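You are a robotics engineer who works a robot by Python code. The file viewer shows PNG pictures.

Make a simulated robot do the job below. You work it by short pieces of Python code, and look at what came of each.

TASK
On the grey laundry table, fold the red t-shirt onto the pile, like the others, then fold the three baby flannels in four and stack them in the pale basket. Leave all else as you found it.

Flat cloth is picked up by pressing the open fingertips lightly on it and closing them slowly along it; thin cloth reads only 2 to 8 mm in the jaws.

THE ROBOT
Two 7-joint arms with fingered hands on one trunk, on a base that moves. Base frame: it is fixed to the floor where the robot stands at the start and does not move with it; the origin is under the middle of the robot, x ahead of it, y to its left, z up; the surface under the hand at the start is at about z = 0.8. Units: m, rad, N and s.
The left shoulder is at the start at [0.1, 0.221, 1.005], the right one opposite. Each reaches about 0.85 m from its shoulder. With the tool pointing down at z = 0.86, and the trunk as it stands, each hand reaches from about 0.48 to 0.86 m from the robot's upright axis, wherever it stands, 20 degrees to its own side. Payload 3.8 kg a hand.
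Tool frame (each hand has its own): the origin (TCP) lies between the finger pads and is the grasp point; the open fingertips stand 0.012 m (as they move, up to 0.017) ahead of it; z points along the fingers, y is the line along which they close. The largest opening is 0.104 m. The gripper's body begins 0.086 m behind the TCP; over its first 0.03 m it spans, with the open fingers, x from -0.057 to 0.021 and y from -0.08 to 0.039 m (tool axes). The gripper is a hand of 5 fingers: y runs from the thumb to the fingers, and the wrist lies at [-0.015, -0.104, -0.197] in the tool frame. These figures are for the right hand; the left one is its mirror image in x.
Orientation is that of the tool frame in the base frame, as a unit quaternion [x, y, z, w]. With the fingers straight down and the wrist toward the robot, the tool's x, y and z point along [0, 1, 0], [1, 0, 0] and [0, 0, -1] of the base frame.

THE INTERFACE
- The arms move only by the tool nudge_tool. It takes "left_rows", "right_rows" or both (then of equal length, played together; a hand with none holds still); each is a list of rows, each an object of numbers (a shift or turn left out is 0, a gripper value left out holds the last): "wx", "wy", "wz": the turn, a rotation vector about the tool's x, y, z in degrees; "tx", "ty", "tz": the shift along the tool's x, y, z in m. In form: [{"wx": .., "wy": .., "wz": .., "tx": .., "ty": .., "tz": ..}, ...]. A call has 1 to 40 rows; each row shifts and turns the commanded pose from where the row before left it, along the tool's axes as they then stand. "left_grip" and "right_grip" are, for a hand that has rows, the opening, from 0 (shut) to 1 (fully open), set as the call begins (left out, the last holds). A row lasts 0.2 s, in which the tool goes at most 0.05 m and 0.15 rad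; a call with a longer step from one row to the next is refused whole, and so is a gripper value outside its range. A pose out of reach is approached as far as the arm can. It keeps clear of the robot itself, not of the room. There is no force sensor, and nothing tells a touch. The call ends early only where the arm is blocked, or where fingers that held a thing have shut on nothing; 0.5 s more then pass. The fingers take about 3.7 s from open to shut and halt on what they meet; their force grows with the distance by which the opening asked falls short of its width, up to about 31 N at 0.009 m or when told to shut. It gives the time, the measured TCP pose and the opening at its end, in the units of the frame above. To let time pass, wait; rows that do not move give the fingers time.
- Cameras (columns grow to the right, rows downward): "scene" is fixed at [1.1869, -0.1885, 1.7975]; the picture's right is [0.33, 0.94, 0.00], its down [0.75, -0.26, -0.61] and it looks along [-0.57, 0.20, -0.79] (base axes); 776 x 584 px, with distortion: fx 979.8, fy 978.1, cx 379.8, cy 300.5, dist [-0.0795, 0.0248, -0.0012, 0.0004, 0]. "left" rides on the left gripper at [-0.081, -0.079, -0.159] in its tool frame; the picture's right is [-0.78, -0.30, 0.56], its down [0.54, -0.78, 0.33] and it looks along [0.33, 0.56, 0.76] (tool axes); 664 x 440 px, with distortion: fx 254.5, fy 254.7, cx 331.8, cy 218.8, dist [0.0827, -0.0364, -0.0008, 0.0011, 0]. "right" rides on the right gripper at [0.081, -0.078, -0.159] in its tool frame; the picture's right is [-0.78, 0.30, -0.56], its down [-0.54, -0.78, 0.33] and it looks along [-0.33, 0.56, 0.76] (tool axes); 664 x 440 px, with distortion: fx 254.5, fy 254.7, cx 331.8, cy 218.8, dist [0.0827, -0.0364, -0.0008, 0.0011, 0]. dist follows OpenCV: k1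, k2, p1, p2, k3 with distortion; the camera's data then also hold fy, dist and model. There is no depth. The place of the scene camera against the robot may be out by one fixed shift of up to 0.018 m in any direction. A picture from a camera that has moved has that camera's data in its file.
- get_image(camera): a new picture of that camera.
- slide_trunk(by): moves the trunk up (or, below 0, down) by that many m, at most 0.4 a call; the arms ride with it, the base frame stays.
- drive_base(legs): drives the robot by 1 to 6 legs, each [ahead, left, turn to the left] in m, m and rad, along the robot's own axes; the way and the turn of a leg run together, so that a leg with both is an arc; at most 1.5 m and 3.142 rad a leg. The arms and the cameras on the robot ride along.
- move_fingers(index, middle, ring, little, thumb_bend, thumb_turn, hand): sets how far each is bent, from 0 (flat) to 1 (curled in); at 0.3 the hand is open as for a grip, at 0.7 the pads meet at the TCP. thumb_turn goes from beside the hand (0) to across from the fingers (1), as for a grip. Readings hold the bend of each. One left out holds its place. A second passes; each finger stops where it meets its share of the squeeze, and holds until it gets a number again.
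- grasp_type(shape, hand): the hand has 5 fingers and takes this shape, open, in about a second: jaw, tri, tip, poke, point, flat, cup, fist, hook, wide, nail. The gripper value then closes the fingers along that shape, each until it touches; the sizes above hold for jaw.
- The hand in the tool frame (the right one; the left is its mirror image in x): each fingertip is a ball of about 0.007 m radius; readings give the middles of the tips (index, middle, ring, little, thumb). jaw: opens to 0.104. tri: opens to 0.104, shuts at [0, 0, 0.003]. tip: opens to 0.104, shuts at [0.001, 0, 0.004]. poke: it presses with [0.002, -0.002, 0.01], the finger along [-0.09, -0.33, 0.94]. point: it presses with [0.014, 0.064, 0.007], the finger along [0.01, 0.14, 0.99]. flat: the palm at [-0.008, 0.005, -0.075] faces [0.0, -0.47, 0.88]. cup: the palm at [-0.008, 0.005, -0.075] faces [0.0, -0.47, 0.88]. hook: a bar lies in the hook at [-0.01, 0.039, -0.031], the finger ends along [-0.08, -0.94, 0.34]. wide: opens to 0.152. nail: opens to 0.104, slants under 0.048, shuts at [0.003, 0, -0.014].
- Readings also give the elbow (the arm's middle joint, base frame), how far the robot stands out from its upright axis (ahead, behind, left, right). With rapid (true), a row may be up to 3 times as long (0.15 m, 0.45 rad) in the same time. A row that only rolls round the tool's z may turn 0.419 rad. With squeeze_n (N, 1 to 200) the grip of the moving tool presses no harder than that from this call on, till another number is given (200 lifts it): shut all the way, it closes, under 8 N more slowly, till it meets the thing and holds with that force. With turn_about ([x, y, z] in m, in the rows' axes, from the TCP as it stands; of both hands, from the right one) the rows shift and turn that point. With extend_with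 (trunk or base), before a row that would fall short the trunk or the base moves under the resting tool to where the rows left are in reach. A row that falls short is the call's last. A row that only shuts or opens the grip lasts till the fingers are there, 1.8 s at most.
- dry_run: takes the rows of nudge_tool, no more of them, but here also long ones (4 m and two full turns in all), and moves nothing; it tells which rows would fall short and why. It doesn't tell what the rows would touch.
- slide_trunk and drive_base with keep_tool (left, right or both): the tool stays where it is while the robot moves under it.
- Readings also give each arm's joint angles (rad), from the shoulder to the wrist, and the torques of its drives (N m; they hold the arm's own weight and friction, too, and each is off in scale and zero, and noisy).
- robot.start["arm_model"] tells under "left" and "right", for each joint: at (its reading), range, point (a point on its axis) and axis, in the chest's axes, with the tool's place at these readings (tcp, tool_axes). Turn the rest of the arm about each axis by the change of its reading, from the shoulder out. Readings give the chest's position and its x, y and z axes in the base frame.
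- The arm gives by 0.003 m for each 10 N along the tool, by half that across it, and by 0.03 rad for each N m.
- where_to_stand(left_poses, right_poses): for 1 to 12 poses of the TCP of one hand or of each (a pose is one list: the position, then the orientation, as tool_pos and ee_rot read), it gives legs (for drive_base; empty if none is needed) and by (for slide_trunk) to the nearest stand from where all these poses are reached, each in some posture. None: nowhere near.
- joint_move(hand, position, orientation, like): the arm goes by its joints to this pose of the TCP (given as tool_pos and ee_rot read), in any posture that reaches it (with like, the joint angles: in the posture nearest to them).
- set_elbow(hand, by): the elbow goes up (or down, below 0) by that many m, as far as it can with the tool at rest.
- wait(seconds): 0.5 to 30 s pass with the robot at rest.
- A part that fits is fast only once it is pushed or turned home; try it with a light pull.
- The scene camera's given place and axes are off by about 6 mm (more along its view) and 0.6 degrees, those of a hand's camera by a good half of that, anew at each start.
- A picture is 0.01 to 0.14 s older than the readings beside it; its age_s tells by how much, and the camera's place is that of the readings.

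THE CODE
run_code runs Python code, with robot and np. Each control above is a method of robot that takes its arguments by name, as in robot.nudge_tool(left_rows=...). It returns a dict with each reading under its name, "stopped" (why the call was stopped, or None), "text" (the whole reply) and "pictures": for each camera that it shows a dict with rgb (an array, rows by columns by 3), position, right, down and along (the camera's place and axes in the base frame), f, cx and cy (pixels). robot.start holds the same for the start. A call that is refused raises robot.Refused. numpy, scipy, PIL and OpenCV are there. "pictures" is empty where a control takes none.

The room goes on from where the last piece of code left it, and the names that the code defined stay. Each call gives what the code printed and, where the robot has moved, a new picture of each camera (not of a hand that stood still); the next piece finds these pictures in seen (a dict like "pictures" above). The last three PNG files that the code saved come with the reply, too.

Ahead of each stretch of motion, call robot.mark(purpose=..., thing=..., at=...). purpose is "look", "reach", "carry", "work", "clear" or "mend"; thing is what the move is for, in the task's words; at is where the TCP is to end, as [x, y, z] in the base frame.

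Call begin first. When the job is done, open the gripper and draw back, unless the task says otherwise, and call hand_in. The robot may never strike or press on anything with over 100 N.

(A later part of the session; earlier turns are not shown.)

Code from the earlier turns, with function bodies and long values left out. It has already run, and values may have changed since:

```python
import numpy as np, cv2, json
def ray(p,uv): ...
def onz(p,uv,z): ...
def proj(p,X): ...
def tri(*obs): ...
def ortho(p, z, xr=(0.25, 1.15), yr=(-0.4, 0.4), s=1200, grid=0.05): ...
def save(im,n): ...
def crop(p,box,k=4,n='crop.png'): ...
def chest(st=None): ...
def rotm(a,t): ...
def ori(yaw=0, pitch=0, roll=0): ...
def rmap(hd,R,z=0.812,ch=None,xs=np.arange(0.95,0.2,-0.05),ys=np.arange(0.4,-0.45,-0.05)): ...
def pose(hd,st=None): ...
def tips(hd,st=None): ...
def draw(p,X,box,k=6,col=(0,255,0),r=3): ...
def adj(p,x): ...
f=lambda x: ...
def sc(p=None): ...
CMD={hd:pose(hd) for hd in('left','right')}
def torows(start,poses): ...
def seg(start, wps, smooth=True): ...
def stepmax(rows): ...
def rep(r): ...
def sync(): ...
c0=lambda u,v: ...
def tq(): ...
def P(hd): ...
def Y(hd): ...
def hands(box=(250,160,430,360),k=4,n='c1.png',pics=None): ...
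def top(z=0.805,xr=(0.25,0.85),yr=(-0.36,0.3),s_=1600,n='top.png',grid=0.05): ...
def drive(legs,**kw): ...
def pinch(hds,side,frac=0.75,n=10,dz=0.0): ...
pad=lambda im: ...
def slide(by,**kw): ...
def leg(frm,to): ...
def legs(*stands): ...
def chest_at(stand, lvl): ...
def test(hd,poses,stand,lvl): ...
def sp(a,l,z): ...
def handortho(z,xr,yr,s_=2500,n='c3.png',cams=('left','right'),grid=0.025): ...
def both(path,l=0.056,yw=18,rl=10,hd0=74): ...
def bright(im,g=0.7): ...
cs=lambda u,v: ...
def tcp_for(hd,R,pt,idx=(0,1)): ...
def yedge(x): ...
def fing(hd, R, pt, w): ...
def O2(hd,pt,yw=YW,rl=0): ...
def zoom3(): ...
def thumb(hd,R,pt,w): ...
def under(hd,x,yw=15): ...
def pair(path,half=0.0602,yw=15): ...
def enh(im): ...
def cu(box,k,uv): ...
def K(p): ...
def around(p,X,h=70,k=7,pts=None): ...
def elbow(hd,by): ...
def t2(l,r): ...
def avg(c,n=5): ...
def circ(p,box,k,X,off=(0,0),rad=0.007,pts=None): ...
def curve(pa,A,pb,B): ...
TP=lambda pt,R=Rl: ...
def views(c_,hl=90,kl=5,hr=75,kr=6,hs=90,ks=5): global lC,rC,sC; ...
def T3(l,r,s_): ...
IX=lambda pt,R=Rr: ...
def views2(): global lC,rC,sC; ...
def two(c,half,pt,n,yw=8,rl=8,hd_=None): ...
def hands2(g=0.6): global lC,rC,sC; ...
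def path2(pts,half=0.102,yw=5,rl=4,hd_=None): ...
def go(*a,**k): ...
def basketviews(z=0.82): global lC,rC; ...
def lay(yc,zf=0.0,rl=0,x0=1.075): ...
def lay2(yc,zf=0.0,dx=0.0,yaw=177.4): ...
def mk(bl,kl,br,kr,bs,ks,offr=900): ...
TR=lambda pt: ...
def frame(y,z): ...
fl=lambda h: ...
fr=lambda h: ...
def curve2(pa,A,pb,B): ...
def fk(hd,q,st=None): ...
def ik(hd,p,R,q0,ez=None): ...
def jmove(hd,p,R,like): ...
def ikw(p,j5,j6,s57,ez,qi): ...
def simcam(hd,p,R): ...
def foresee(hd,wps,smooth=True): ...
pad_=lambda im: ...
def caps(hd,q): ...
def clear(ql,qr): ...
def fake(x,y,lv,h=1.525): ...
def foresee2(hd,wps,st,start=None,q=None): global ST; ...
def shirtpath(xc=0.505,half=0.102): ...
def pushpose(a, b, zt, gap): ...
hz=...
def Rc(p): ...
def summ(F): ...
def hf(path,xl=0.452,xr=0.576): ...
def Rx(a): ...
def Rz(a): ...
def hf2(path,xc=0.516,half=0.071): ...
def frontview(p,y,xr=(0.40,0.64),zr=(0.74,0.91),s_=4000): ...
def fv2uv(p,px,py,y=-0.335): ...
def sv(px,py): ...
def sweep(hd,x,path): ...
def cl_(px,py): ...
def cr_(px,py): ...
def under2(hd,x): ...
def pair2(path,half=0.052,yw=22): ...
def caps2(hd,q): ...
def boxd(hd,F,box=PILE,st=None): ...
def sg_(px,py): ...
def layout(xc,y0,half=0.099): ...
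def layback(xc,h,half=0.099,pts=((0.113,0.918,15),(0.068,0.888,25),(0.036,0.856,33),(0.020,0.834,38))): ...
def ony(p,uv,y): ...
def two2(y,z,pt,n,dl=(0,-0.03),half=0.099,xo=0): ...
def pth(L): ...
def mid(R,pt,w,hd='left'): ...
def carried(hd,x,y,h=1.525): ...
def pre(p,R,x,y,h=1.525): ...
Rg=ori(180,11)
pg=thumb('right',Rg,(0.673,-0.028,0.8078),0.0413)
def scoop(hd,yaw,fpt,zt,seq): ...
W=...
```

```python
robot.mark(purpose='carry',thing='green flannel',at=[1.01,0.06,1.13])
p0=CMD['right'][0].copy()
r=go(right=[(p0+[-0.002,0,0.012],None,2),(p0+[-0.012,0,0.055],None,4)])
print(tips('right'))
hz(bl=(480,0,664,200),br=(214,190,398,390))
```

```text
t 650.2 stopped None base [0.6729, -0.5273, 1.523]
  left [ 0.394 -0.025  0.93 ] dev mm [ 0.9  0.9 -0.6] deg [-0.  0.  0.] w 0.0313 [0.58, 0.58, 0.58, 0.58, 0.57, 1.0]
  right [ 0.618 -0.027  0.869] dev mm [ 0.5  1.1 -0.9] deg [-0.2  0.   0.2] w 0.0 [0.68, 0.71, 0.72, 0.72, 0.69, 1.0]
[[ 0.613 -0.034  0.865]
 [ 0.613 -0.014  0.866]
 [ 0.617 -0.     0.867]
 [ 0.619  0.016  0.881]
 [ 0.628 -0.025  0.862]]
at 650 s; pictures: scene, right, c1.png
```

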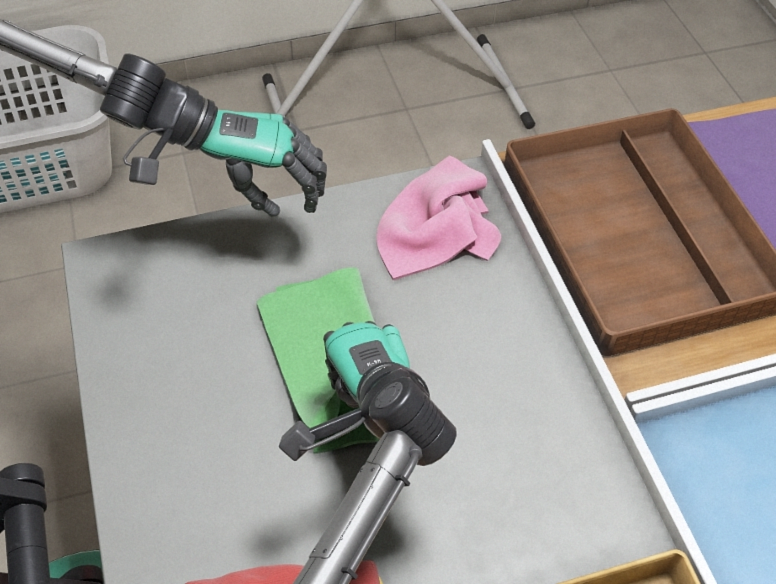

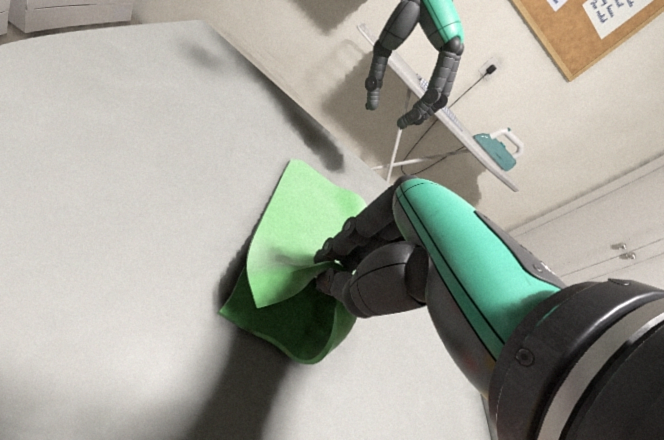

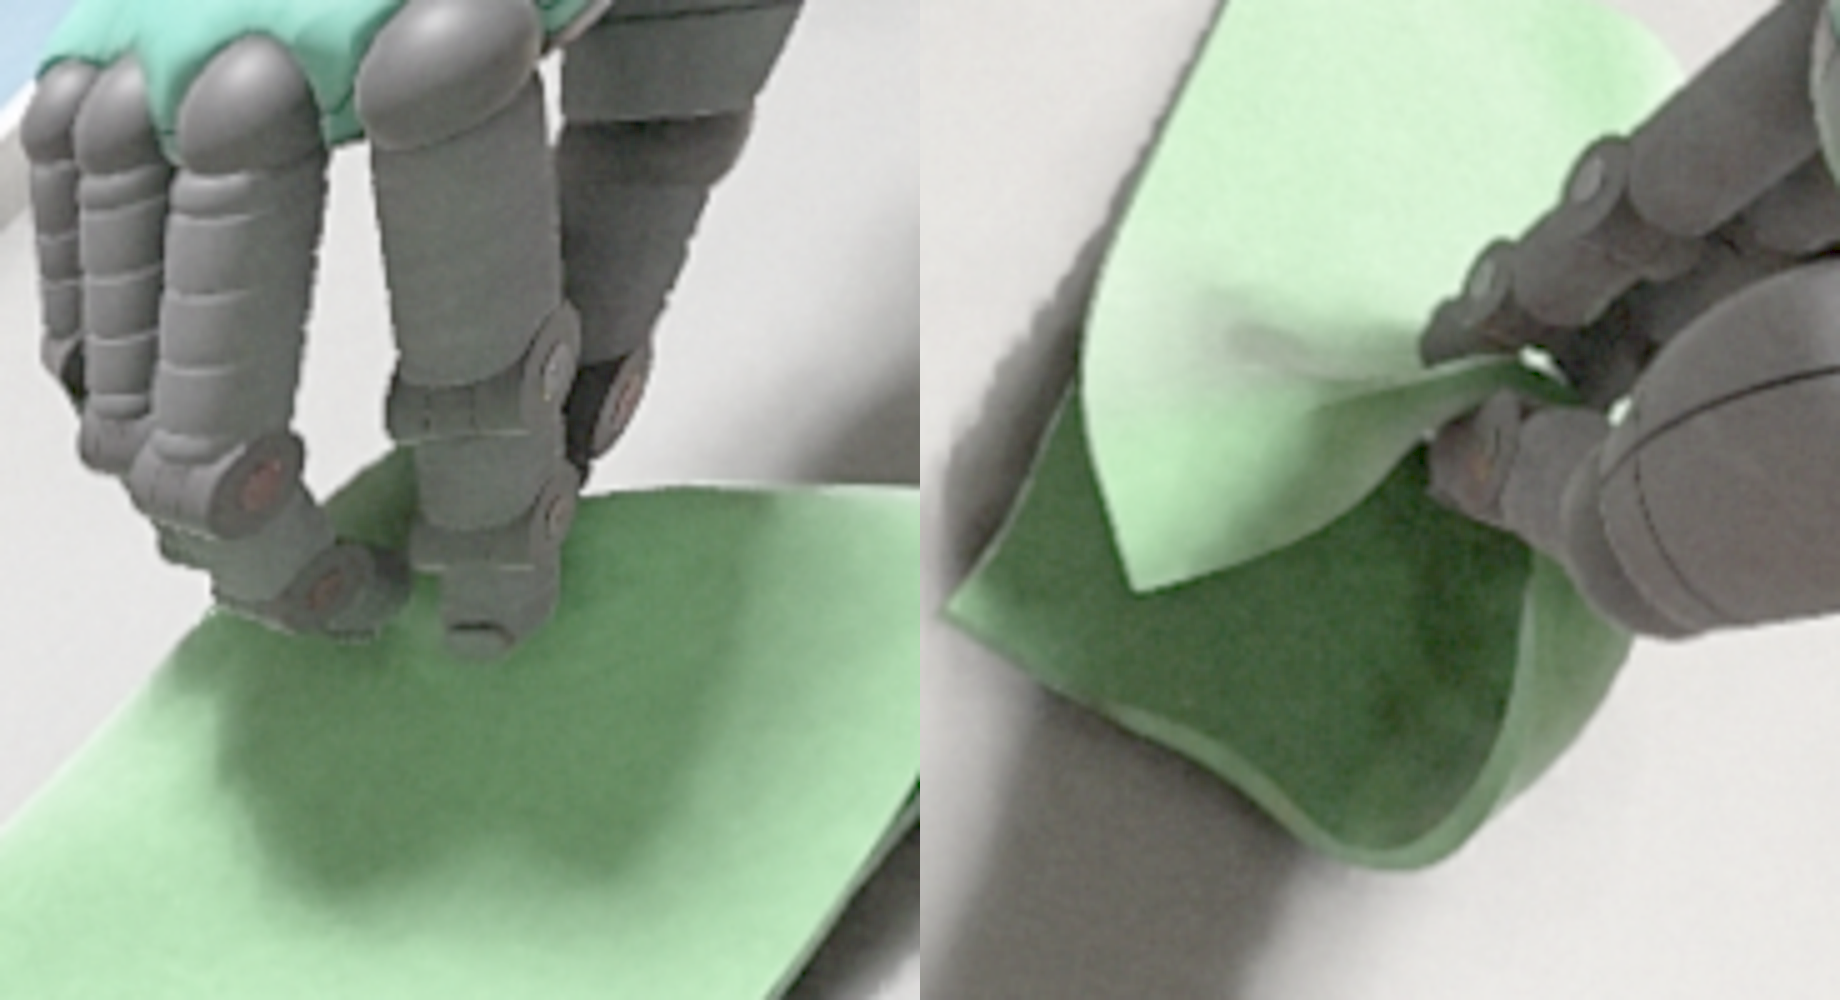

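View /workdir/runs/start0

```text
1.2G	/workdir/runs/start0
996K	/workdir/runs/start0/c1.png
288K	/workdir/runs/start0/c2.png
1.4M	/workdir/runs/start0/c3.png
764K	/workdir/runs/start0/c4.png
1.1M	/workdir/runs/start0/c5.png
4.0K	/workdir/runs/start0/now.json
632K	/workdir/runs/start0/o_left.png
596K	/workdir/runs/start0/o_right.png
792K	/workdir/runs/start0/o_scene.png
32K	/workdir/runs/start0/old.txt
735M	/workdir/runs/start0/pics
4.0K	/workdir/runs/start0/pics/000_left.json
472K	/workdir/runs/start0/pics/000_left.png
4.0K	/workdir/runs/start0/pics/000_right.json
464K	/workdir/runs/start0/pics/000_right.png
4.0K	/workdir/runs/start0/pics/000_scene.json
680K	/workdir/runs/start0/pics/000_scene.png
4.0K	/workdir/runs/start0/pics/001_left.json
472K	/workdir/runs/start0/pics/001_left.png
4.0K	/workdir/runs/start0/pics/001_right.json
464K	/workdir/runs/start0/pics/001_right.png
4.0K	/workdir/runs/start0/pics/001_scene.json
680K	/workdir/runs/start0/pics/001_scene.png
4.0K	/workdir/runs/start0/pics/006_left.json
472K	/workdir/runs/start0/pics/006_left.png
4.0K	/workdir/runs/start0/pics/006_right.json
468K	/workdir/runs/start0/pics/006_right.png
4.0K	/workdir/runs/start0/pics/006_scene.json
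680K	/workdir/runs/start0/pics/006_scene.png
4.0K	/workdir/runs/start0/pics/008_left.json
476K	/workdir/runs/start0/pics/008_left.png
4.0K	/workdir/runs/start0/pics/008_right.json
468K	/workdir/runs/start0/pics/008_right.png
4.0K	/workdir/runs/start0/pics/008_scene.json
680K	/workdir/runs/start0/pics/008_scene.png
4.0K	/workdir/runs/start0/pics/010_left.json
456K	/workdir/runs/start0/pics/010_left.png
4.0K	/workdir/runs/start0/pics/010_right.json
460K	/workdir/runs/start0/pics/010_right.png
4.0K	/workdir/runs/start0/pics/010_scene.json
688K	/workdir/runs/start0/pics/010_scene.png
4.0K	/workdir/runs/start0/pics/012_left.json
452K	/workdir/runs/start0/pics/012_left.png
4.0K	/workdir/runs/start0/pics/012_right.json
456K	/workdir/runs/start0/pics/012_right.png
4.0K	/workdir/runs/start0/pics/012_scene.json
688K	/workdir/runs/start0/pics/012_scene.png
4.0K	/workdir/runs/start0/pics/014_left.json
460K	/workdir/runs/start0/pics/014_left.png
4.0K	/workdir/runs/start0/pics/015_right.json
452K	/workdir/runs/start0/pics/015_right.png
4.0K	/workdir/runs/start0/pics/016_left.json
456K	/workdir/runs/start0/pics/016_left.png
4.0K	/workdir/runs/start0/pics/016_right.json
456K	/workdir/runs/start0/pics/016_right.png
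4.0K	/workdir/runs/start0/pics/016_scene.json
684K	/workdir/runs/start0/pics/016_scene.png
4.0K	/workdir/runs/start0/pics/018_left.json
464K	/workdir/runs/start0/pics/018_left.png
4.0K	/workdir/runs/start0/pics/019_right.json
464K	/workdir/runs/start0/pics/019_right.png
4.0K	/workdir/runs/start0/pics/020_left.json
460K	/workdir/runs/start0/pics/020_left.png
4.0K	/workdir/runs/start0/pics/020_right.json
460K	/workdir/runs/start0/pics/020_right.png
4.0K	/workdir/runs/start0/pics/020_scene.json
684K	/workdir/runs/start0/pics/020_scene.png
4.0K	/workdir/runs/start0/pics/022_left.json
464K	/workdir/runs/start0/pics/022_left.png
4.0K	/workdir/runs/start0/pics/023_right.json
456K	/workdir/runs/start0/pics/023_right.png
4.0K	/workdir/runs/start0/pics/024_left.json
460K	/workdir/runs/start0/pics/024_left.png
4.0K	/workdir/runs/start0/pics/024_right.json
460K	/workdir/runs/start0/pics/024_right.png
4.0K	/workdir/runs/start0/pics/024_scene.json
684K	/workdir/runs/start0/pics/024_scene.png
4.0K	/workdir/runs/start0/pics/025_scene.json
684K	/workdir/runs/start0/pics/025_scene.png
4.0K	/workdir/runs/start0/pics/027_scene.json
684K	/workdir/runs/start0/pics/027_scene.png
4.0K	/workdir/runs/start0/pics/028_left.json
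468K	/workdir/runs/start0/pics/028_left.png
4.0K	/workdir/runs/start0/pics/029_right.json
460K	/workdir/runs/start0/pics/029_right.png
4.0K	/workdir/runs/start0/pics/030_left.json
468K	/workdir/runs/start0/pics/030_left.png
4.0K	/workdir/runs/start0/pics/030_right.json
456K	/workdir/runs/start0/pics/030_right.png
4.0K	/workdir/runs/start0/pics/030_scene.json
684K	/workdir/runs/start0/pics/030_scene.png
4.0K	/workdir/runs/start0/pics/033_scene.json
684K	/workdir/runs/start0/pics/033_scene.png
4.0K	/workdir/runs/start0/pics/034_left.json
472K	/workdir/runs/start0/pics/034_left.png
4.0K	/workdir/runs/start0/pics/035_right.json
464K	/workdir/runs/start0/pics/035_right.png
4.0K	/workdir/runs/start0/pics/036_left.json
472K	/workdir/runs/start0/pics/036_left.png
4.0K	/workdir/runs/start0/pics/036_right.json
464K	/workdir/runs/start0/pics/036_right.png
4.0K	/workdir/runs/start0/pics/036_scene.json
684K	/workdir/runs/start0/pics/036_scene.png
4.0K	/workdir/runs/start0/pics/038_left.json
464K	/workdir/runs/start0/pics/038_left.png
4.0K	/workdir/runs/start0/pics/039_right.json
460K	/workdir/runs/start0/pics/039_right.png
4.0K	/workdir/runs/start0/pics/040_scene.json
676K	/workdir/runs/start0/pics/040_scene.png
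4.0K	/workdir/runs/start0/pics/041_left.json
464K	/workdir/runs/start0/pics/041_left.png
4.0K	/workdir/runs/start0/pics/041_right.json
460K	/workdir/runs/start0/pics/041_right.png
4.0K	/workdir/runs/start0/pics/041_scene.json
676K	/workdir/runs/start0/pics/041_scene.png
4.0K	/workdir/runs/start0/pics/043_left.json
464K	/workdir/runs/start0/pics/043_left.png
4.0K	/workdir/runs/start0/pics/044_right.json
456K	/workdir/runs/start0/pics/044_right.png
4.0K	/workdir/runs/start0/pics/046_left.json
464K	/workdir/runs/start0/pics/046_left.png
4.0K	/workdir/runs/start0/pics/047_right.json
460K	/workdir/runs/start0/pics/047_right.png
4.0K	/workdir/runs/start0/pics/048_left.json
464K	/workdir/runs/start0/pics/048_left.png
4.0K	/workdir/runs/start0/pics/048_right.json
456K	/workdir/runs/start0/pics/048_right.png
4.0K	/workdir/runs/start0/pics/048_scene.json
680K	/workdir/runs/start0/pics/048_scene.png
4.0K	/workdir/runs/start0/pics/049_scene.json
680K	/workdir/runs/start0/pics/049_scene.png
4.0K	/workdir/runs/start0/pics/051_scene.json
680K	/workdir/runs/start0/pics/051_scene.png
4.0K	/workdir/runs/start0/pics/052_left.json
468K	/workdir/runs/start0/pics/052_left.png
4.0K	/workdir/runs/start0/pics/053_right.json
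460K	/workdir/runs/start0/pics/053_right.png
4.0K	/workdir/runs/start0/pics/054_left.json
472K	/workdir/runs/start0/pics/054_left.png
4.0K	/workdir/runs/start0/pics/054_right.json
464K	/workdir/runs/start0/pics/054_right.png
4.0K	/workdir/runs/start0/pics/054_scene.json
680K	/workdir/runs/start0/pics/054_scene.png
4.0K	/workdir/runs/start0/pics/056_scene.json
684K	/workdir/runs/start0/pics/056_scene.png
4.0K	/workdir/runs/start0/pics/057_left.json
464K	/workdir/runs/start0/pics/057_left.png
4.0K	/workdir/runs/start0/pics/058_right.json
468K	/workdir/runs/start0/pics/058_right.png
4.0K	/workdir/runs/start0/pics/059_left.json
472K	/workdir/runs/start0/pics/059_left.png
4.0K	/workdir/runs/start0/pics/059_right.json
460K	/workdir/runs/start0/pics/059_right.png
4.0K	/workdir/runs/start0/pics/059_scene.json
684K	/workdir/runs/start0/pics/059_scene.png
4.0K	/workdir/runs/start0/pics/061_scene.json
680K	/workdir/runs/start0/pics/061_scene.png
4.0K	/workdir/runs/start0/pics/062_left.json
468K	/workdir/runs/start0/pics/062_left.png
4.0K	/workdir/runs/start0/pics/063_right.json
464K	/workdir/runs/start0/pics/063_right.png
4.0K	/workdir/runs/start0/pics/064_left.json
468K	/workdir/runs/start0/pics/064_left.png
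4.0K	/workdir/runs/start0/pics/064_right.json
464K	/workdir/runs/start0/pics/064_right.png
4.0K	/workdir/runs/start0/pics/064_scene.json
680K	/workdir/runs/start0/pics/064_scene.png
4.0K	/workdir/runs/start0/pics/066_scene.json
680K	/workdir/runs/start0/pics/066_scene.png
4.0K	/workdir/runs/start0/pics/067_left.json
464K	/workdir/runs/start0/pics/067_left.png
4.0K	/workdir/runs/start0/pics/068_right.json
460K	/workdir/runs/start0/pics/068_right.png
4.0K	/workdir/runs/start0/pics/069_left.json
464K	/workdir/runs/start0/pics/069_left.png
4.0K	/workdir/runs/start0/pics/069_right.json
456K	/workdir/runs/start0/pics/069_right.png
4.0K	/workdir/runs/start0/pics/069_scene.json
< truncated lines 180-2727 >
460K	/workdir/runs/start0/pics/921_left.png
4.0K	/workdir/runs/start0/pics/921_right.json
452K	/workdir/runs/start0/pics/921_right.png
4.0K	/workdir/runs/start0/pics/921_scene.json
672K	/workdir/runs/start0/pics/921_scene.png
4.0K	/workdir/runs/start0/pics/924_left.json
456K	/workdir/runs/start0/pics/924_left.png
4.0K	/workdir/runs/start0/pics/925_left.json
460K	/workdir/runs/start0/pics/925_left.png
4.0K	/workdir/runs/start0/pics/926_right.json
452K	/workdir/runs/start0/pics/926_right.png
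4.0K	/workdir/runs/start0/pics/927_right.json
456K	/workdir/runs/start0/pics/927_right.png
4.0K	/workdir/runs/start0/pics/929_left.json
460K	/workdir/runs/start0/pics/929_left.png
4.0K	/workdir/runs/start0/pics/930_left.json
464K	/workdir/runs/start0/pics/930_left.png
4.0K	/workdir/runs/start0/pics/931_right.json
452K	/workdir/runs/start0/pics/931_right.png
4.0K	/workdir/runs/start0/pics/932_right.json
452K	/workdir/runs/start0/pics/932_right.png
4.0K	/workdir/runs/start0/pics/933_left.json
464K	/workdir/runs/start0/pics/933_left.png
4.0K	/workdir/runs/start0/pics/933_right.json
456K	/workdir/runs/start0/pics/933_right.png
4.0K	/workdir/runs/start0/pics/933_scene.json
668K	/workdir/runs/start0/pics/933_scene.png
4.0K	/workdir/runs/start0/pics/935_left.json
460K	/workdir/runs/start0/pics/935_left.png
4.0K	/workdir/runs/start0/pics/935_right.json
452K	/workdir/runs/start0/pics/935_right.png
4.0K	/workdir/runs/start0/pics/935_scene.json
672K	/workdir/runs/start0/pics/935_scene.png
4.0K	/workdir/runs/start0/pics/937_scene.json
672K	/workdir/runs/start0/pics/937_scene.png
4.0K	/workdir/runs/start0/pics/938_left.json
468K	/workdir/runs/start0/pics/938_left.png
4.0K	/workdir/runs/start0/pics/939_left.json
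468K	/workdir/runs/start0/pics/939_left.png
4.0K	/workdir/runs/start0/pics/940_right.json
448K	/workdir/runs/start0/pics/940_right.png
4.0K	/workdir/runs/start0/pics/941_right.json
448K	/workdir/runs/start0/pics/941_right.png
4.0K	/workdir/runs/start0/pics/942_left.json
468K	/workdir/runs/start0/pics/942_left.png
4.0K	/workdir/runs/start0/pics/942_right.json
452K	/workdir/runs/start0/pics/942_right.png
4.0K	/workdir/runs/start0/pics/942_scene.json
672K	/workdir/runs/start0/pics/942_scene.png
4.0K	/workdir/runs/start0/pics/944_scene.json
668K	/workdir/runs/start0/pics/944_scene.png
4.0K	/workdir/runs/start0/pics/945_left.json
460K	/workdir/runs/start0/pics/945_left.png
4.0K	/workdir/runs/start0/pics/946_left.json
460K	/workdir/runs/start0/pics/946_left.png
4.0K	/workdir/runs/start0/pics/947_right.json
448K	/workdir/runs/start0/pics/947_right.png
4.0K	/workdir/runs/start0/pics/948_right.json
444K	/workdir/runs/start0/pics/948_right.png
4.0K	/workdir/runs/start0/pics/949_left.json
464K	/workdir/runs/start0/pics/949_left.png
4.0K	/workdir/runs/start0/pics/949_right.json
444K	/workdir/runs/start0/pics/949_right.png
4.0K	/workdir/runs/start0/pics/949_scene.json
668K	/workdir/runs/start0/pics/949_scene.png
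4.0K	/workdir/runs/start0/pics/951_left.json
468K	/workdir/runs/start0/pics/951_left.png
4.0K	/workdir/runs/start0/pics/951_right.json
444K	/workdir/runs/start0/pics/951_right.png
4.0K	/workdir/runs/start0/pics/951_scene.json
668K	/workdir/runs/start0/pics/951_scene.png
4.0K	/workdir/runs/start0/pics/953_left.json
456K	/workdir/runs/start0/pics/953_left.png
4.0K	/workdir/runs/start0/pics/953_right.json
444K	/workdir/runs/start0/pics/953_right.png
4.0K	/workdir/runs/start0/pics/953_scene.json
668K	/workdir/runs/start0/pics/953_scene.png
4.0K	/workdir/runs/start0/pics/955_left.json
468K	/workdir/runs/start0/pics/955_left.png
4.0K	/workdir/runs/start0/pics/956_left.json
460K	/workdir/runs/start0/pics/956_left.png
4.0K	/workdir/runs/start0/pics/957_right.json
448K	/workdir/runs/start0/pics/957_right.png
4.0K	/workdir/runs/start0/pics/958_right.json
452K	/workdir/runs/start0/pics/958_right.png
4.0K	/workdir/runs/start0/pics/960_left.json
464K	/workdir/runs/start0/pics/960_left.png
4.0K	/workdir/runs/start0/pics/960_right.json
452K	/workdir/runs/start0/pics/960_right.png
4.0K	/workdir/runs/start0/pics/960_scene.json
672K	/workdir/runs/start0/pics/960_scene.png
4.0K	/workdir/runs/start0/pics/962_left.json
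464K	/workdir/runs/start0/pics/962_left.png
4.0K	/workdir/runs/start0/pics/963_left.json
464K	/workdir/runs/start0/pics/963_left.png
4.0K	/workdir/runs/start0/pics/964_right.json
452K	/workdir/runs/start0/pics/964_right.png
4.0K	/workdir/runs/start0/pics/965_right.json
448K	/workdir/runs/start0/pics/965_right.png
4.0K	/workdir/runs/start0/pics/966_left.json
468K	/workdir/runs/start0/pics/966_left.png
4.0K	/workdir/runs/start0/pics/966_right.json
448K	/workdir/runs/start0/pics/966_right.png
4.0K	/workdir/runs/start0/pics/966_scene.json
668K	/workdir/runs/start0/pics/966_scene.png
4.0K	/workdir/runs/start0/pics/967_scene.json
668K	/workdir/runs/start0/pics/967_scene.png
4.0K	/workdir/runs/start0/pics/968_scene.json
668K	/workdir/runs/start0/pics/968_scene.png
4.0K	/workdir/runs/start0/pics/969_scene.json
668K	/workdir/runs/start0/pics/969_scene.png
4.0K	/workdir/runs/start0/pics/970_right.json
452K	/workdir/runs/start0/pics/970_right.png
4.0K	/workdir/runs/start0/pics/971_right.json
448K	/workdir/runs/start0/pics/971_right.png
4.0K	/workdir/runs/start0/pics/972_right.json
452K	/workdir/runs/start0/pics/972_right.png
4.0K	/workdir/runs/start0/pics/973_right.json
452K	/workdir/runs/start0/pics/973_right.png
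4.0K	/workdir/runs/start0/pics/976_scene.json
664K	/workdir/runs/start0/pics/976_scene.png
4.0K	/workdir/runs/start0/pics/977_left.json
468K	/workdir/runs/start0/pics/977_left.png
4.0K	/workdir/runs/start0/pics/978_right.json
452K	/workdir/runs/start0/pics/978_right.png
4.0K	/workdir/runs/start0/pics/979_left.json
464K	/workdir/runs/start0/pics/979_left.png
4.0K	/workdir/runs/start0/pics/979_right.json
452K	/workdir/runs/start0/pics/979_right.png
4.0K	/workdir/runs/start0/pics/979_scene.json
664K	/workdir/runs/start0/pics/979_scene.png
4.0K	/workdir/runs/start0/pics/982_left.json
468K	/workdir/runs/start0/pics/982_left.png
4.0K	/workdir/runs/start0/pics/982_right.json
456K	/workdir/runs/start0/pics/982_right.png
4.0K	/workdir/runs/start0/pics/982_scene.json
668K	/workdir/runs/start0/pics/982_scene.png
4.0K	/workdir/runs/start0/pics/984_scene.json
660K	/workdir/runs/start0/pics/984_scene.png
4.0K	/workdir/runs/start0/pics/985_left.json
464K	/workdir/runs/start0/pics/985_left.png
4.0K	/workdir/runs/start0/pics/986_right.json
456K	/workdir/runs/start0/pics/986_right.png
4.0K	/workdir/runs/start0/pics/987_left.json
464K	/workdir/runs/start0/pics/987_left.png
4.0K	/workdir/runs/start0/pics/987_right.json
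456K	/workdir/runs/start0/pics/987_right.png
4.0K	/workdir/runs/start0/pics/987_scene.json
660K	/workdir/runs/start0/pics/987_scene.png
4.0K	/workdir/runs/start0/pics/989_left.json
464K	/workdir/runs/start0/pics/989_left.png
4.0K	/workdir/runs/start0/pics/989_right.json
452K	/workdir/runs/start0/pics/989_right.png
4.0K	/workdir/runs/start0/pics/989_scene.json
660K	/workdir/runs/start0/pics/989_scene.png
4.0K	/workdir/runs/start0/pics/992_left.json
464K	/workdir/runs/start0/pics/992_left.png
4.0K	/workdir/runs/start0/pics/993_right.json
452K	/workdir/runs/start0/pics/993_right.png
4.0K	/workdir/runs/start0/pics/995_left.json
468K	/workdir/runs/start0/pics/995_left.png
4.0K	/workdir/runs/start0/pics/996_right.json
480K	/workdir/runs/start0/pics/996_right.png
4.0K	/workdir/runs/start0/pics/997_scene.json
676K	/workdir/runs/start0/pics/997_scene.png
4.0K	/workdir/runs/start0/pics/998_left.json
472K	/workdir/runs/start0/pics/998_left.png
4.0K	/workdir/runs/start0/pics/998_right.json
480K	/workdir/runs/start0/pics/998_right.png
4.0K	/workdir/runs/start0/pics/998_scene.json
672K	/workdir/runs/start0/pics/998_scene.png
4.0K	/workdir/runs/start0/pics/999_left.json
468K	/workdir/runs/start0/pics/999_left.png
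0	/workdir/runs/start0/printed.txt
600K	/workdir/runs/start0/s.png
1.3M	/workdir/runs/start0/s_left.png
1.3M	/workdir/runs/start0/s_right.png
1.9M	/workdir/runs/start0/s_scene.png
780K	/workdir/runs/start0/top.png
```

```python
import os,glob,json
d='/workdir/runs/start0/pics'
try:
    fs=sorted(glob.glob(d+'/*_scene.png'),key=lambda f:int(os.path.basename(f).split('_')[0]))
    print(len(fs),fs[-1])
    names=set(os.listdir(d))
    al=[int(os.path.basename(f).split('_')[0]) for f in fs]
    auto=[i for i in al if ('%03d_right.png'%i in names or '%03d_left.png'%i in names)]
    print(auto[-70:])
except Exception as e: print(e)
```

```text
389 /workdir/runs/start0/pics/1373_scene.png
[840, 847, 854, 867, 872, 884, 905, 914, 921, 933, 935, 942, 949, 951, 953, 960, 966, 979, 982, 987, 989, 998, 1006, 1012, 1018, 1023, 1032, 1038, 1049, 1058, 1065, 1073, 1089, 1104, 1107, 1114, 1121, 1123, 1125, 1132, 1140, 1149, 1156, 1164, 1172, 1179, 1186, 1194, 1204, 1211, 1221, 1232, 1239, 1250, 1257, 1265, 1274, 1284, 1292, 1305, 1315, 1320, 1326, 1332, 1338, 1344, 1354, 1360, 1367, 1373]
at 650 s; pictures: none, as the robot has not moved
```

```python
ids=[i for i in auto if 1000<=i<=1190]
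ims=[]
for i in ids:
    im=cv2.cvtColor(cv2.imread('%s/%03d_scene.png'%(d,i)),cv2.COLOR_BGR2RGB)[100:584,100:640]
    im=cv2.resize(im,(300,269),interpolation=cv2.INTER_AREA); cv2.putText(im,str(i),(4,20),0,0.7,(255,0,0),2); ims.append(im)
while len(ims)%6: ims.append(np.zeros_like(ims[0]))
save(np.vstack([np.hstack(ims[i:i+6]) for i in range(0,len(ims),6)]),'c1.png')
```

```text
at 650 s; pictures: c1.png
```

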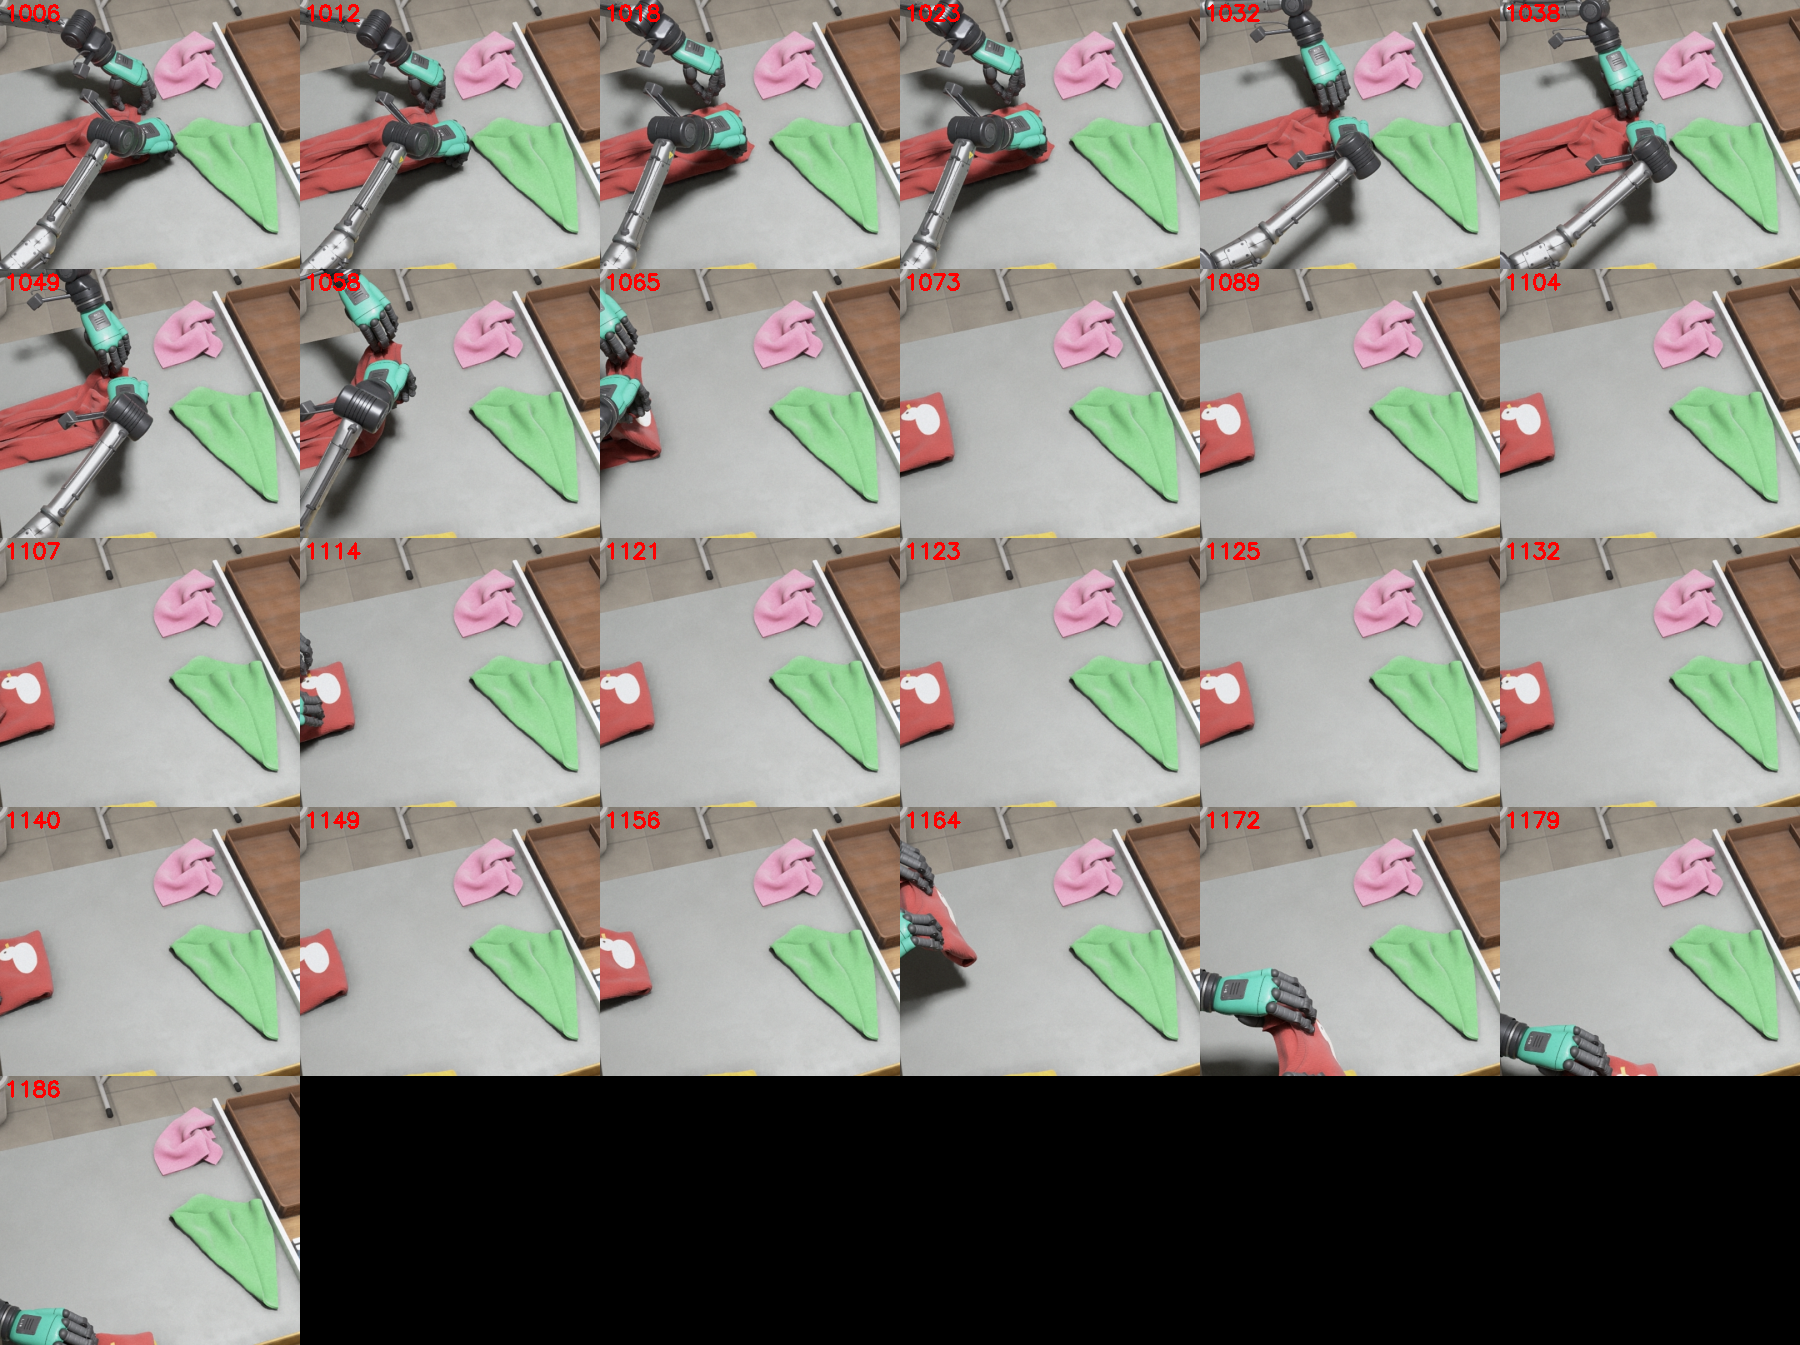

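```python
ids=[i for i in auto if 640<=i<=900]
print(len(ids))
ims=[]
for i in ids[-42:]:
    im=cv2.cvtColor(cv2.imread('%s/%03d_scene.png'%(d,i)),cv2.COLOR_BGR2RGB)[100:584,0:640]
    im=cv2.resize(im,(300,227),interpolation=cv2.INTER_AREA); cv2.putText(im,str(i),(4,20),0,0.7,(255,0,0),2); ims.append(im)
while len(ims)%6: ims.append(np.zeros_like(ims[0]))
save(np.vstack([np.hstack(ims[i:i+6]) for i in range(0,len(ims),6)]),'c1.png')
```

```text
31
at 650 s; pictures: c1.png
```

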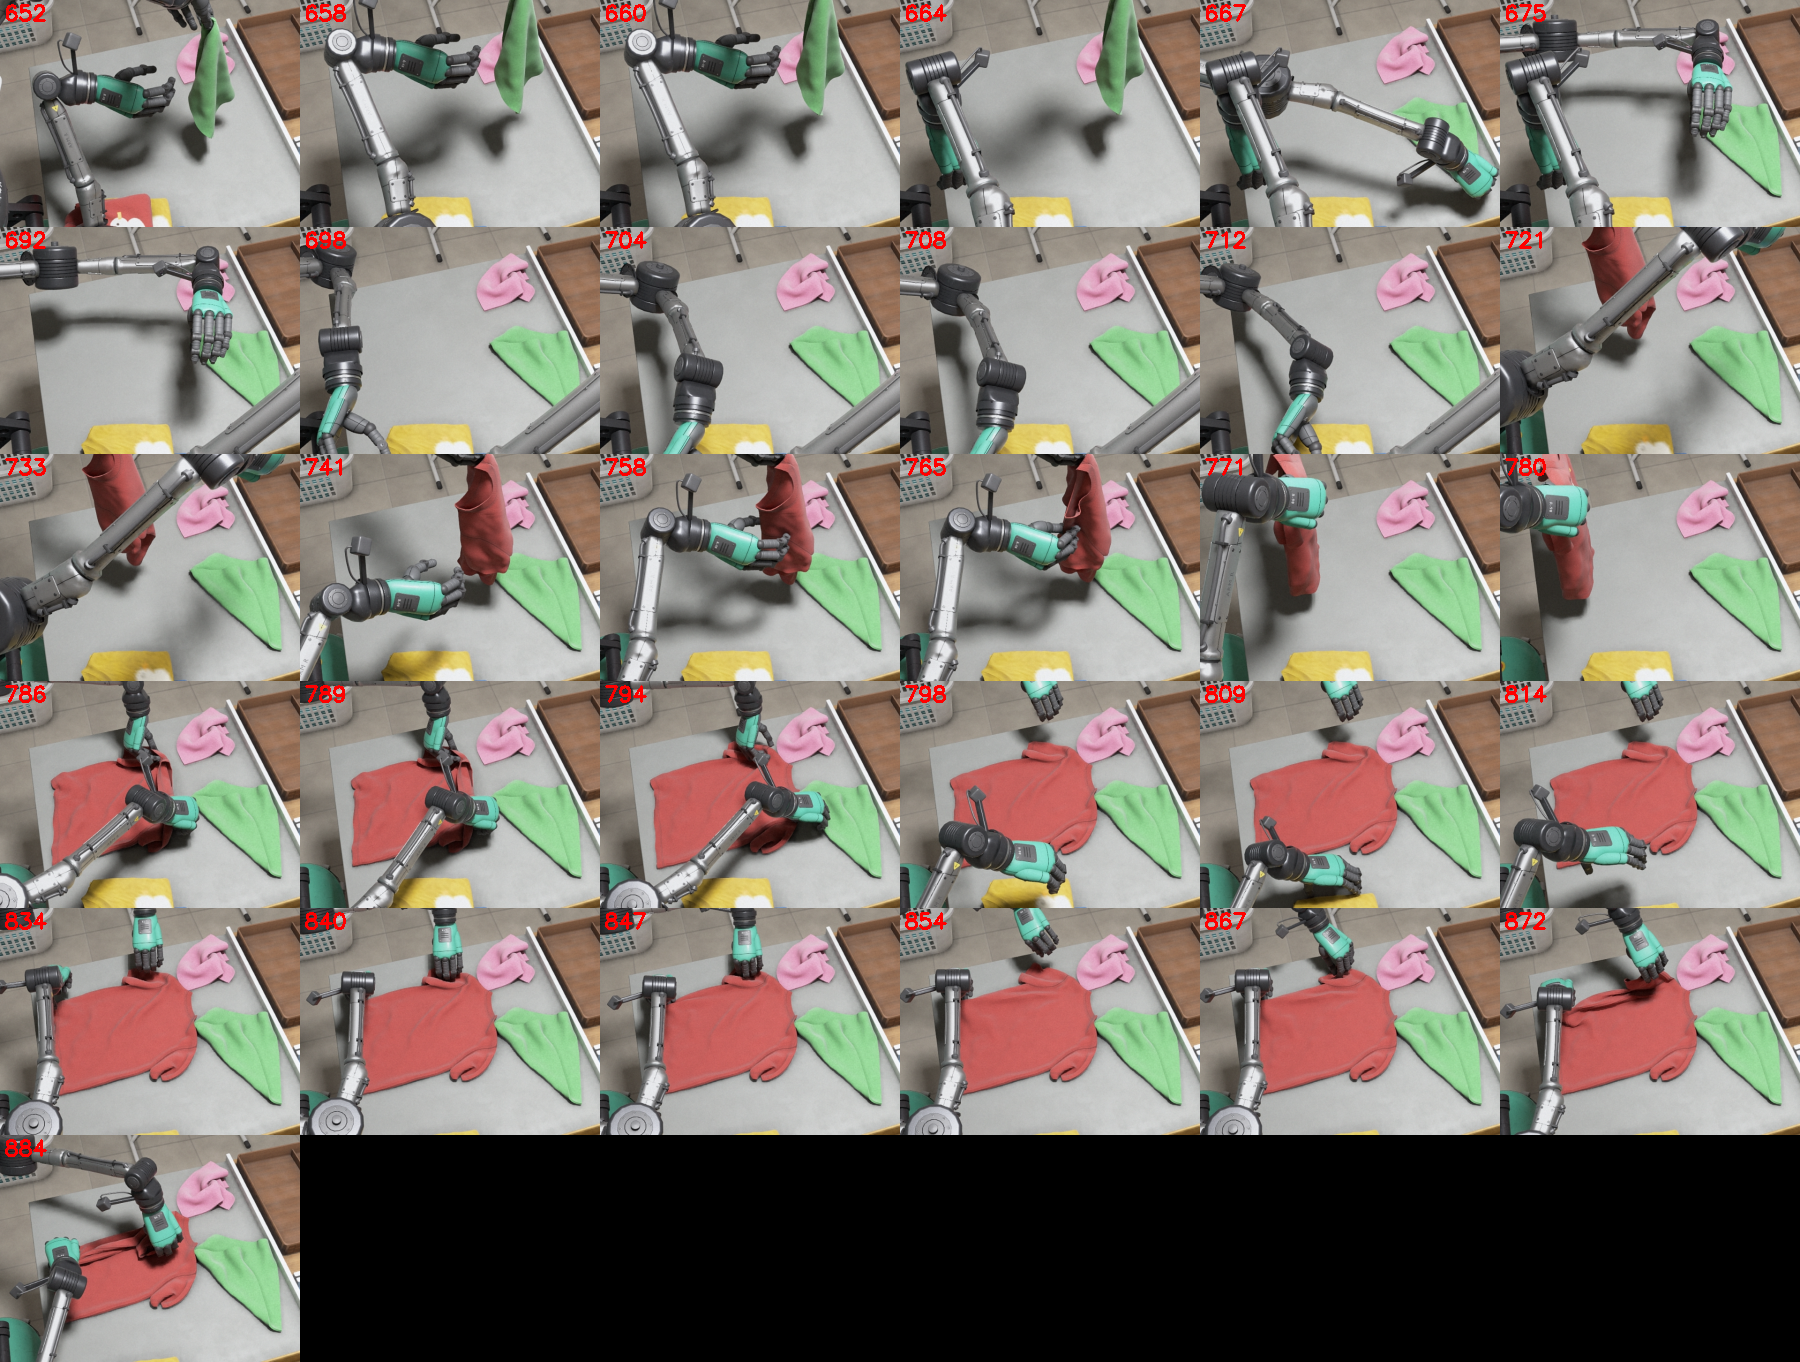

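```python
ids=[i for i in auto if 510<=i<=640]
print(ids)
ims=[]
for i in ids[-24:]:
    row=[]
    im=cv2.cvtColor(cv2.imread('%s/%03d_scene.png'%(d,i)),cv2.COLOR_BGR2RGB)[200:584,100:700]
    im=cv2.resize(im,(300,200),interpolation=cv2.INTER_AREA); cv2.putText(im,str(i),(4,20),0,0.7,(255,0,0),2); row.append(im)
    f='%s/%03d_right.png'%(d,i)
    if not os.path.exists(f): f='%s/%03d_left.png'%(d,i)
    row.append(cv2.resize(cv2.cvtColor(cv2.imread(f),cv2.COLOR_BGR2RGB),(300,200),interpolation=cv2.INTER_AREA))
    ims.append(np.hstack(row))
while len(ims)%3: ims.append(np.zeros_like(ims[0]))
save(np.vstack([np.hstack(ims[i:i+3]) for i in range(0,len(ims),3)]),'c1.png')
```

```text
[517, 519, 521, 528, 533, 539, 544, 547, 555, 563, 565, 569, 583, 586, 589, 592, 595, 606, 612, 622, 627, 629, 636]
at 650 s; pictures: c1.png
```

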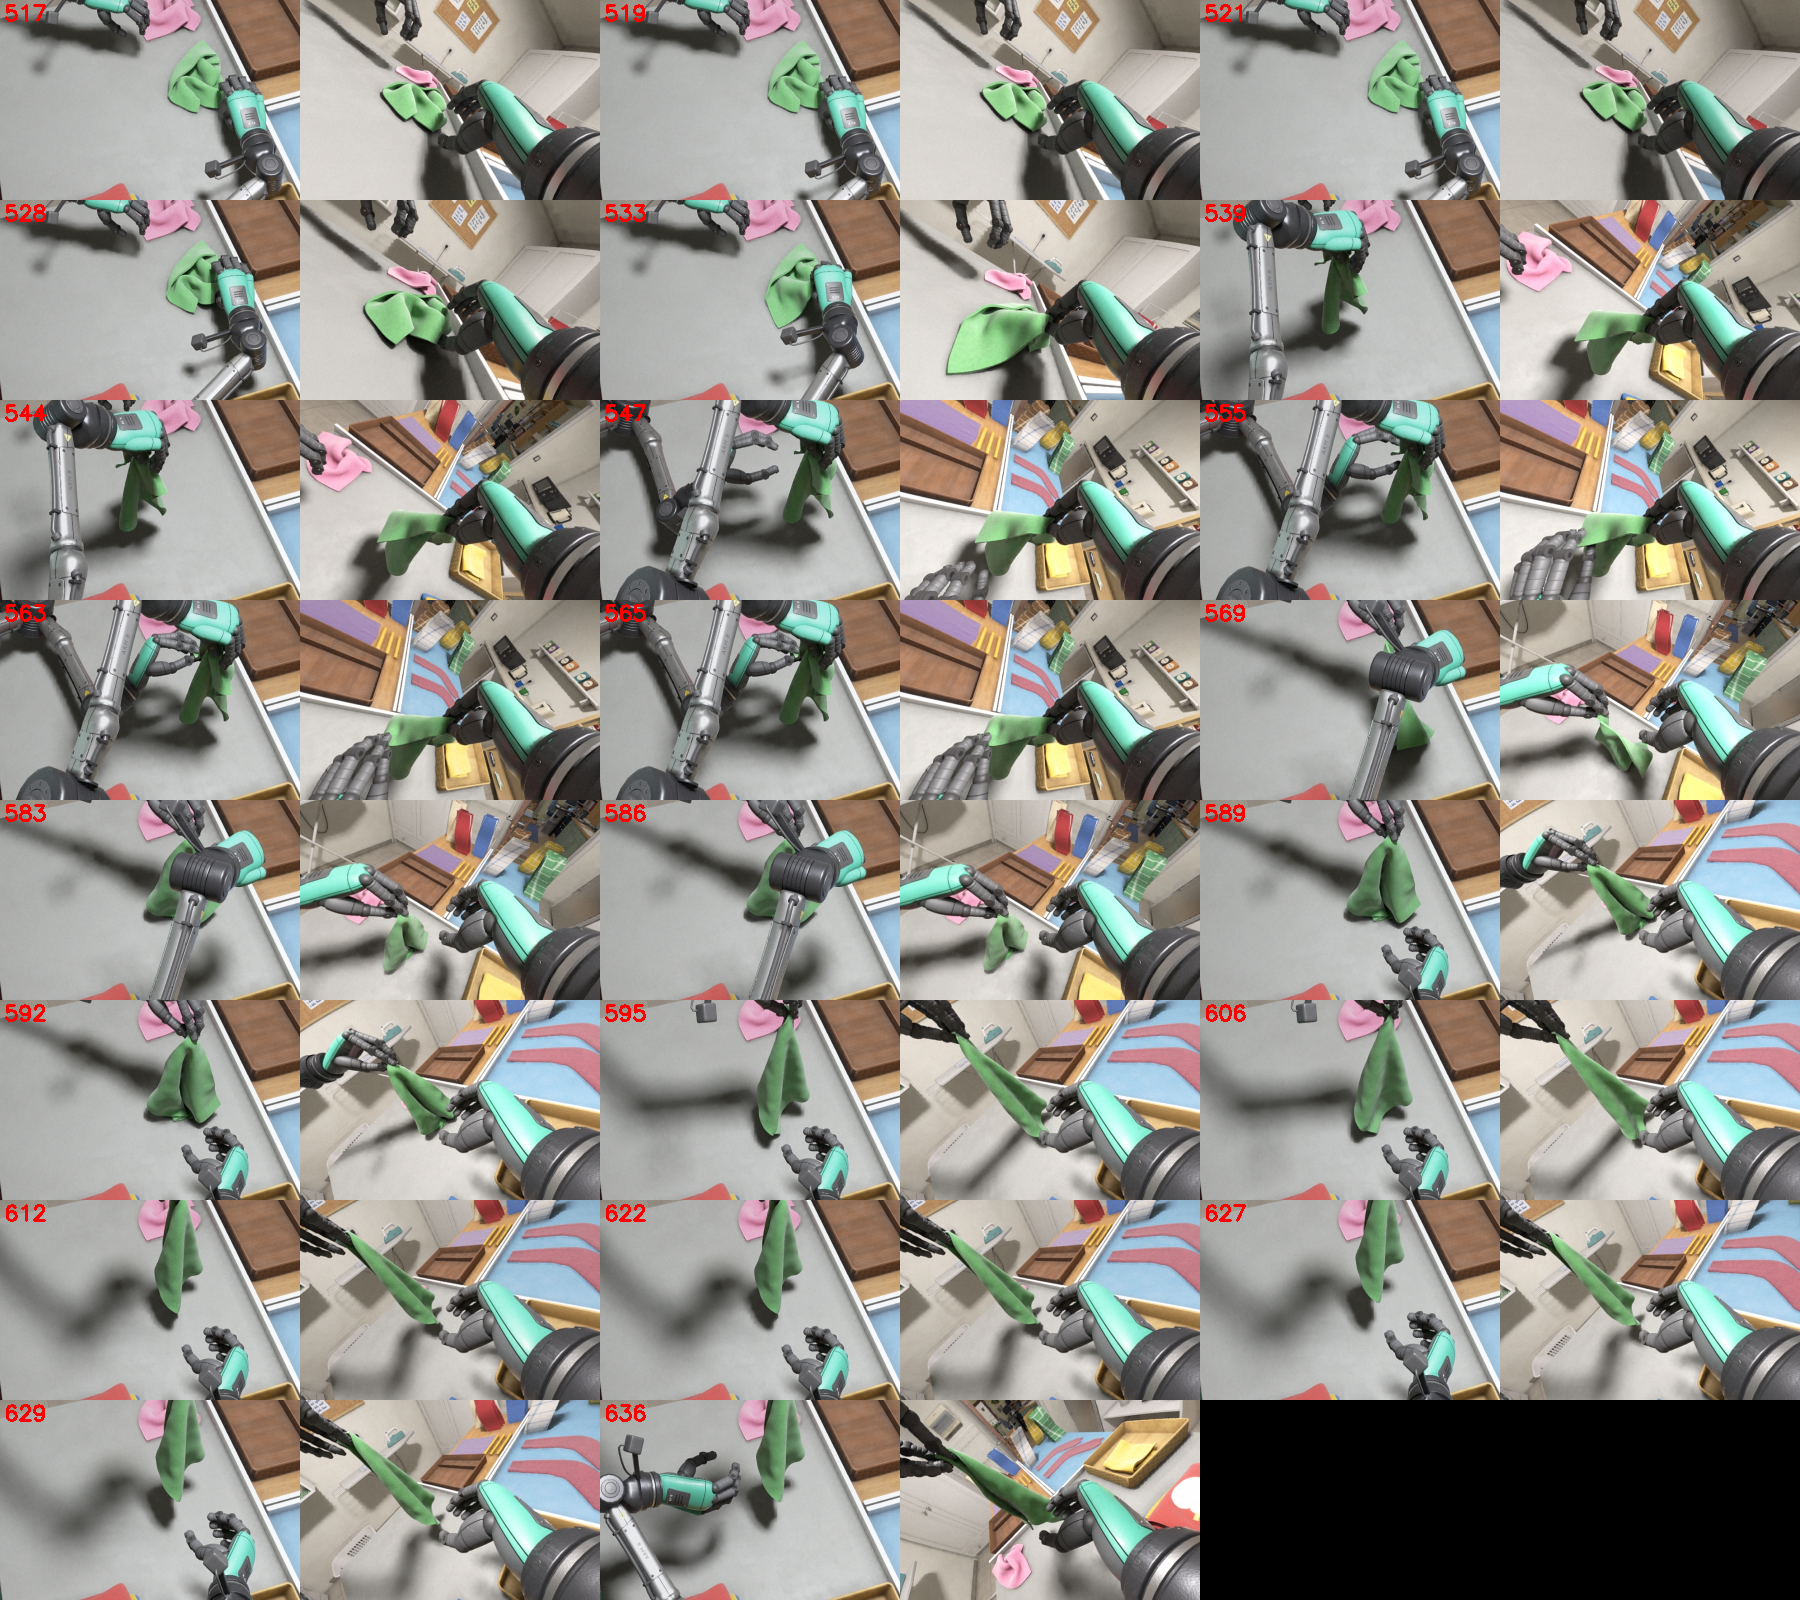

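```python
ids=[i for i in auto if 380<=i<=512]
print(ids)
ims=[]
for i in ids[-24:]:
    row=[]
    im=cv2.cvtColor(cv2.imread('%s/%03d_scene.png'%(d,i)),cv2.COLOR_BGR2RGB)[200:584,100:700]
    im=cv2.resize(im,(300,200),interpolation=cv2.INTER_AREA); cv2.putText(im,str(i),(4,20),0,0.7,(255,0,0),2); row.append(im)
    f='%s/%03d_right.png'%(d,i)
    if not os.path.exists(f): f='%s/%03d_left.png'%(d,i)
    row.append(cv2.resize(cv2.cvtColor(cv2.imread(f),cv2.COLOR_BGR2RGB),(300,200),interpolation=cv2.INTER_AREA))
    ims.append(np.hstack(row))
while len(ims)%3: ims.append(np.zeros_like(ims[0]))
save(np.vstack([np.hstack(ims[i:i+3]) for i in range(0,len(ims),3)]),'c1.png')
```

```text
[382, 389, 395, 400, 405, 411, 416, 418, 424, 431, 436, 441, 445, 453, 458, 463, 468, 473, 477, 492, 494, 506]
at 650 s; pictures: c1.png
```

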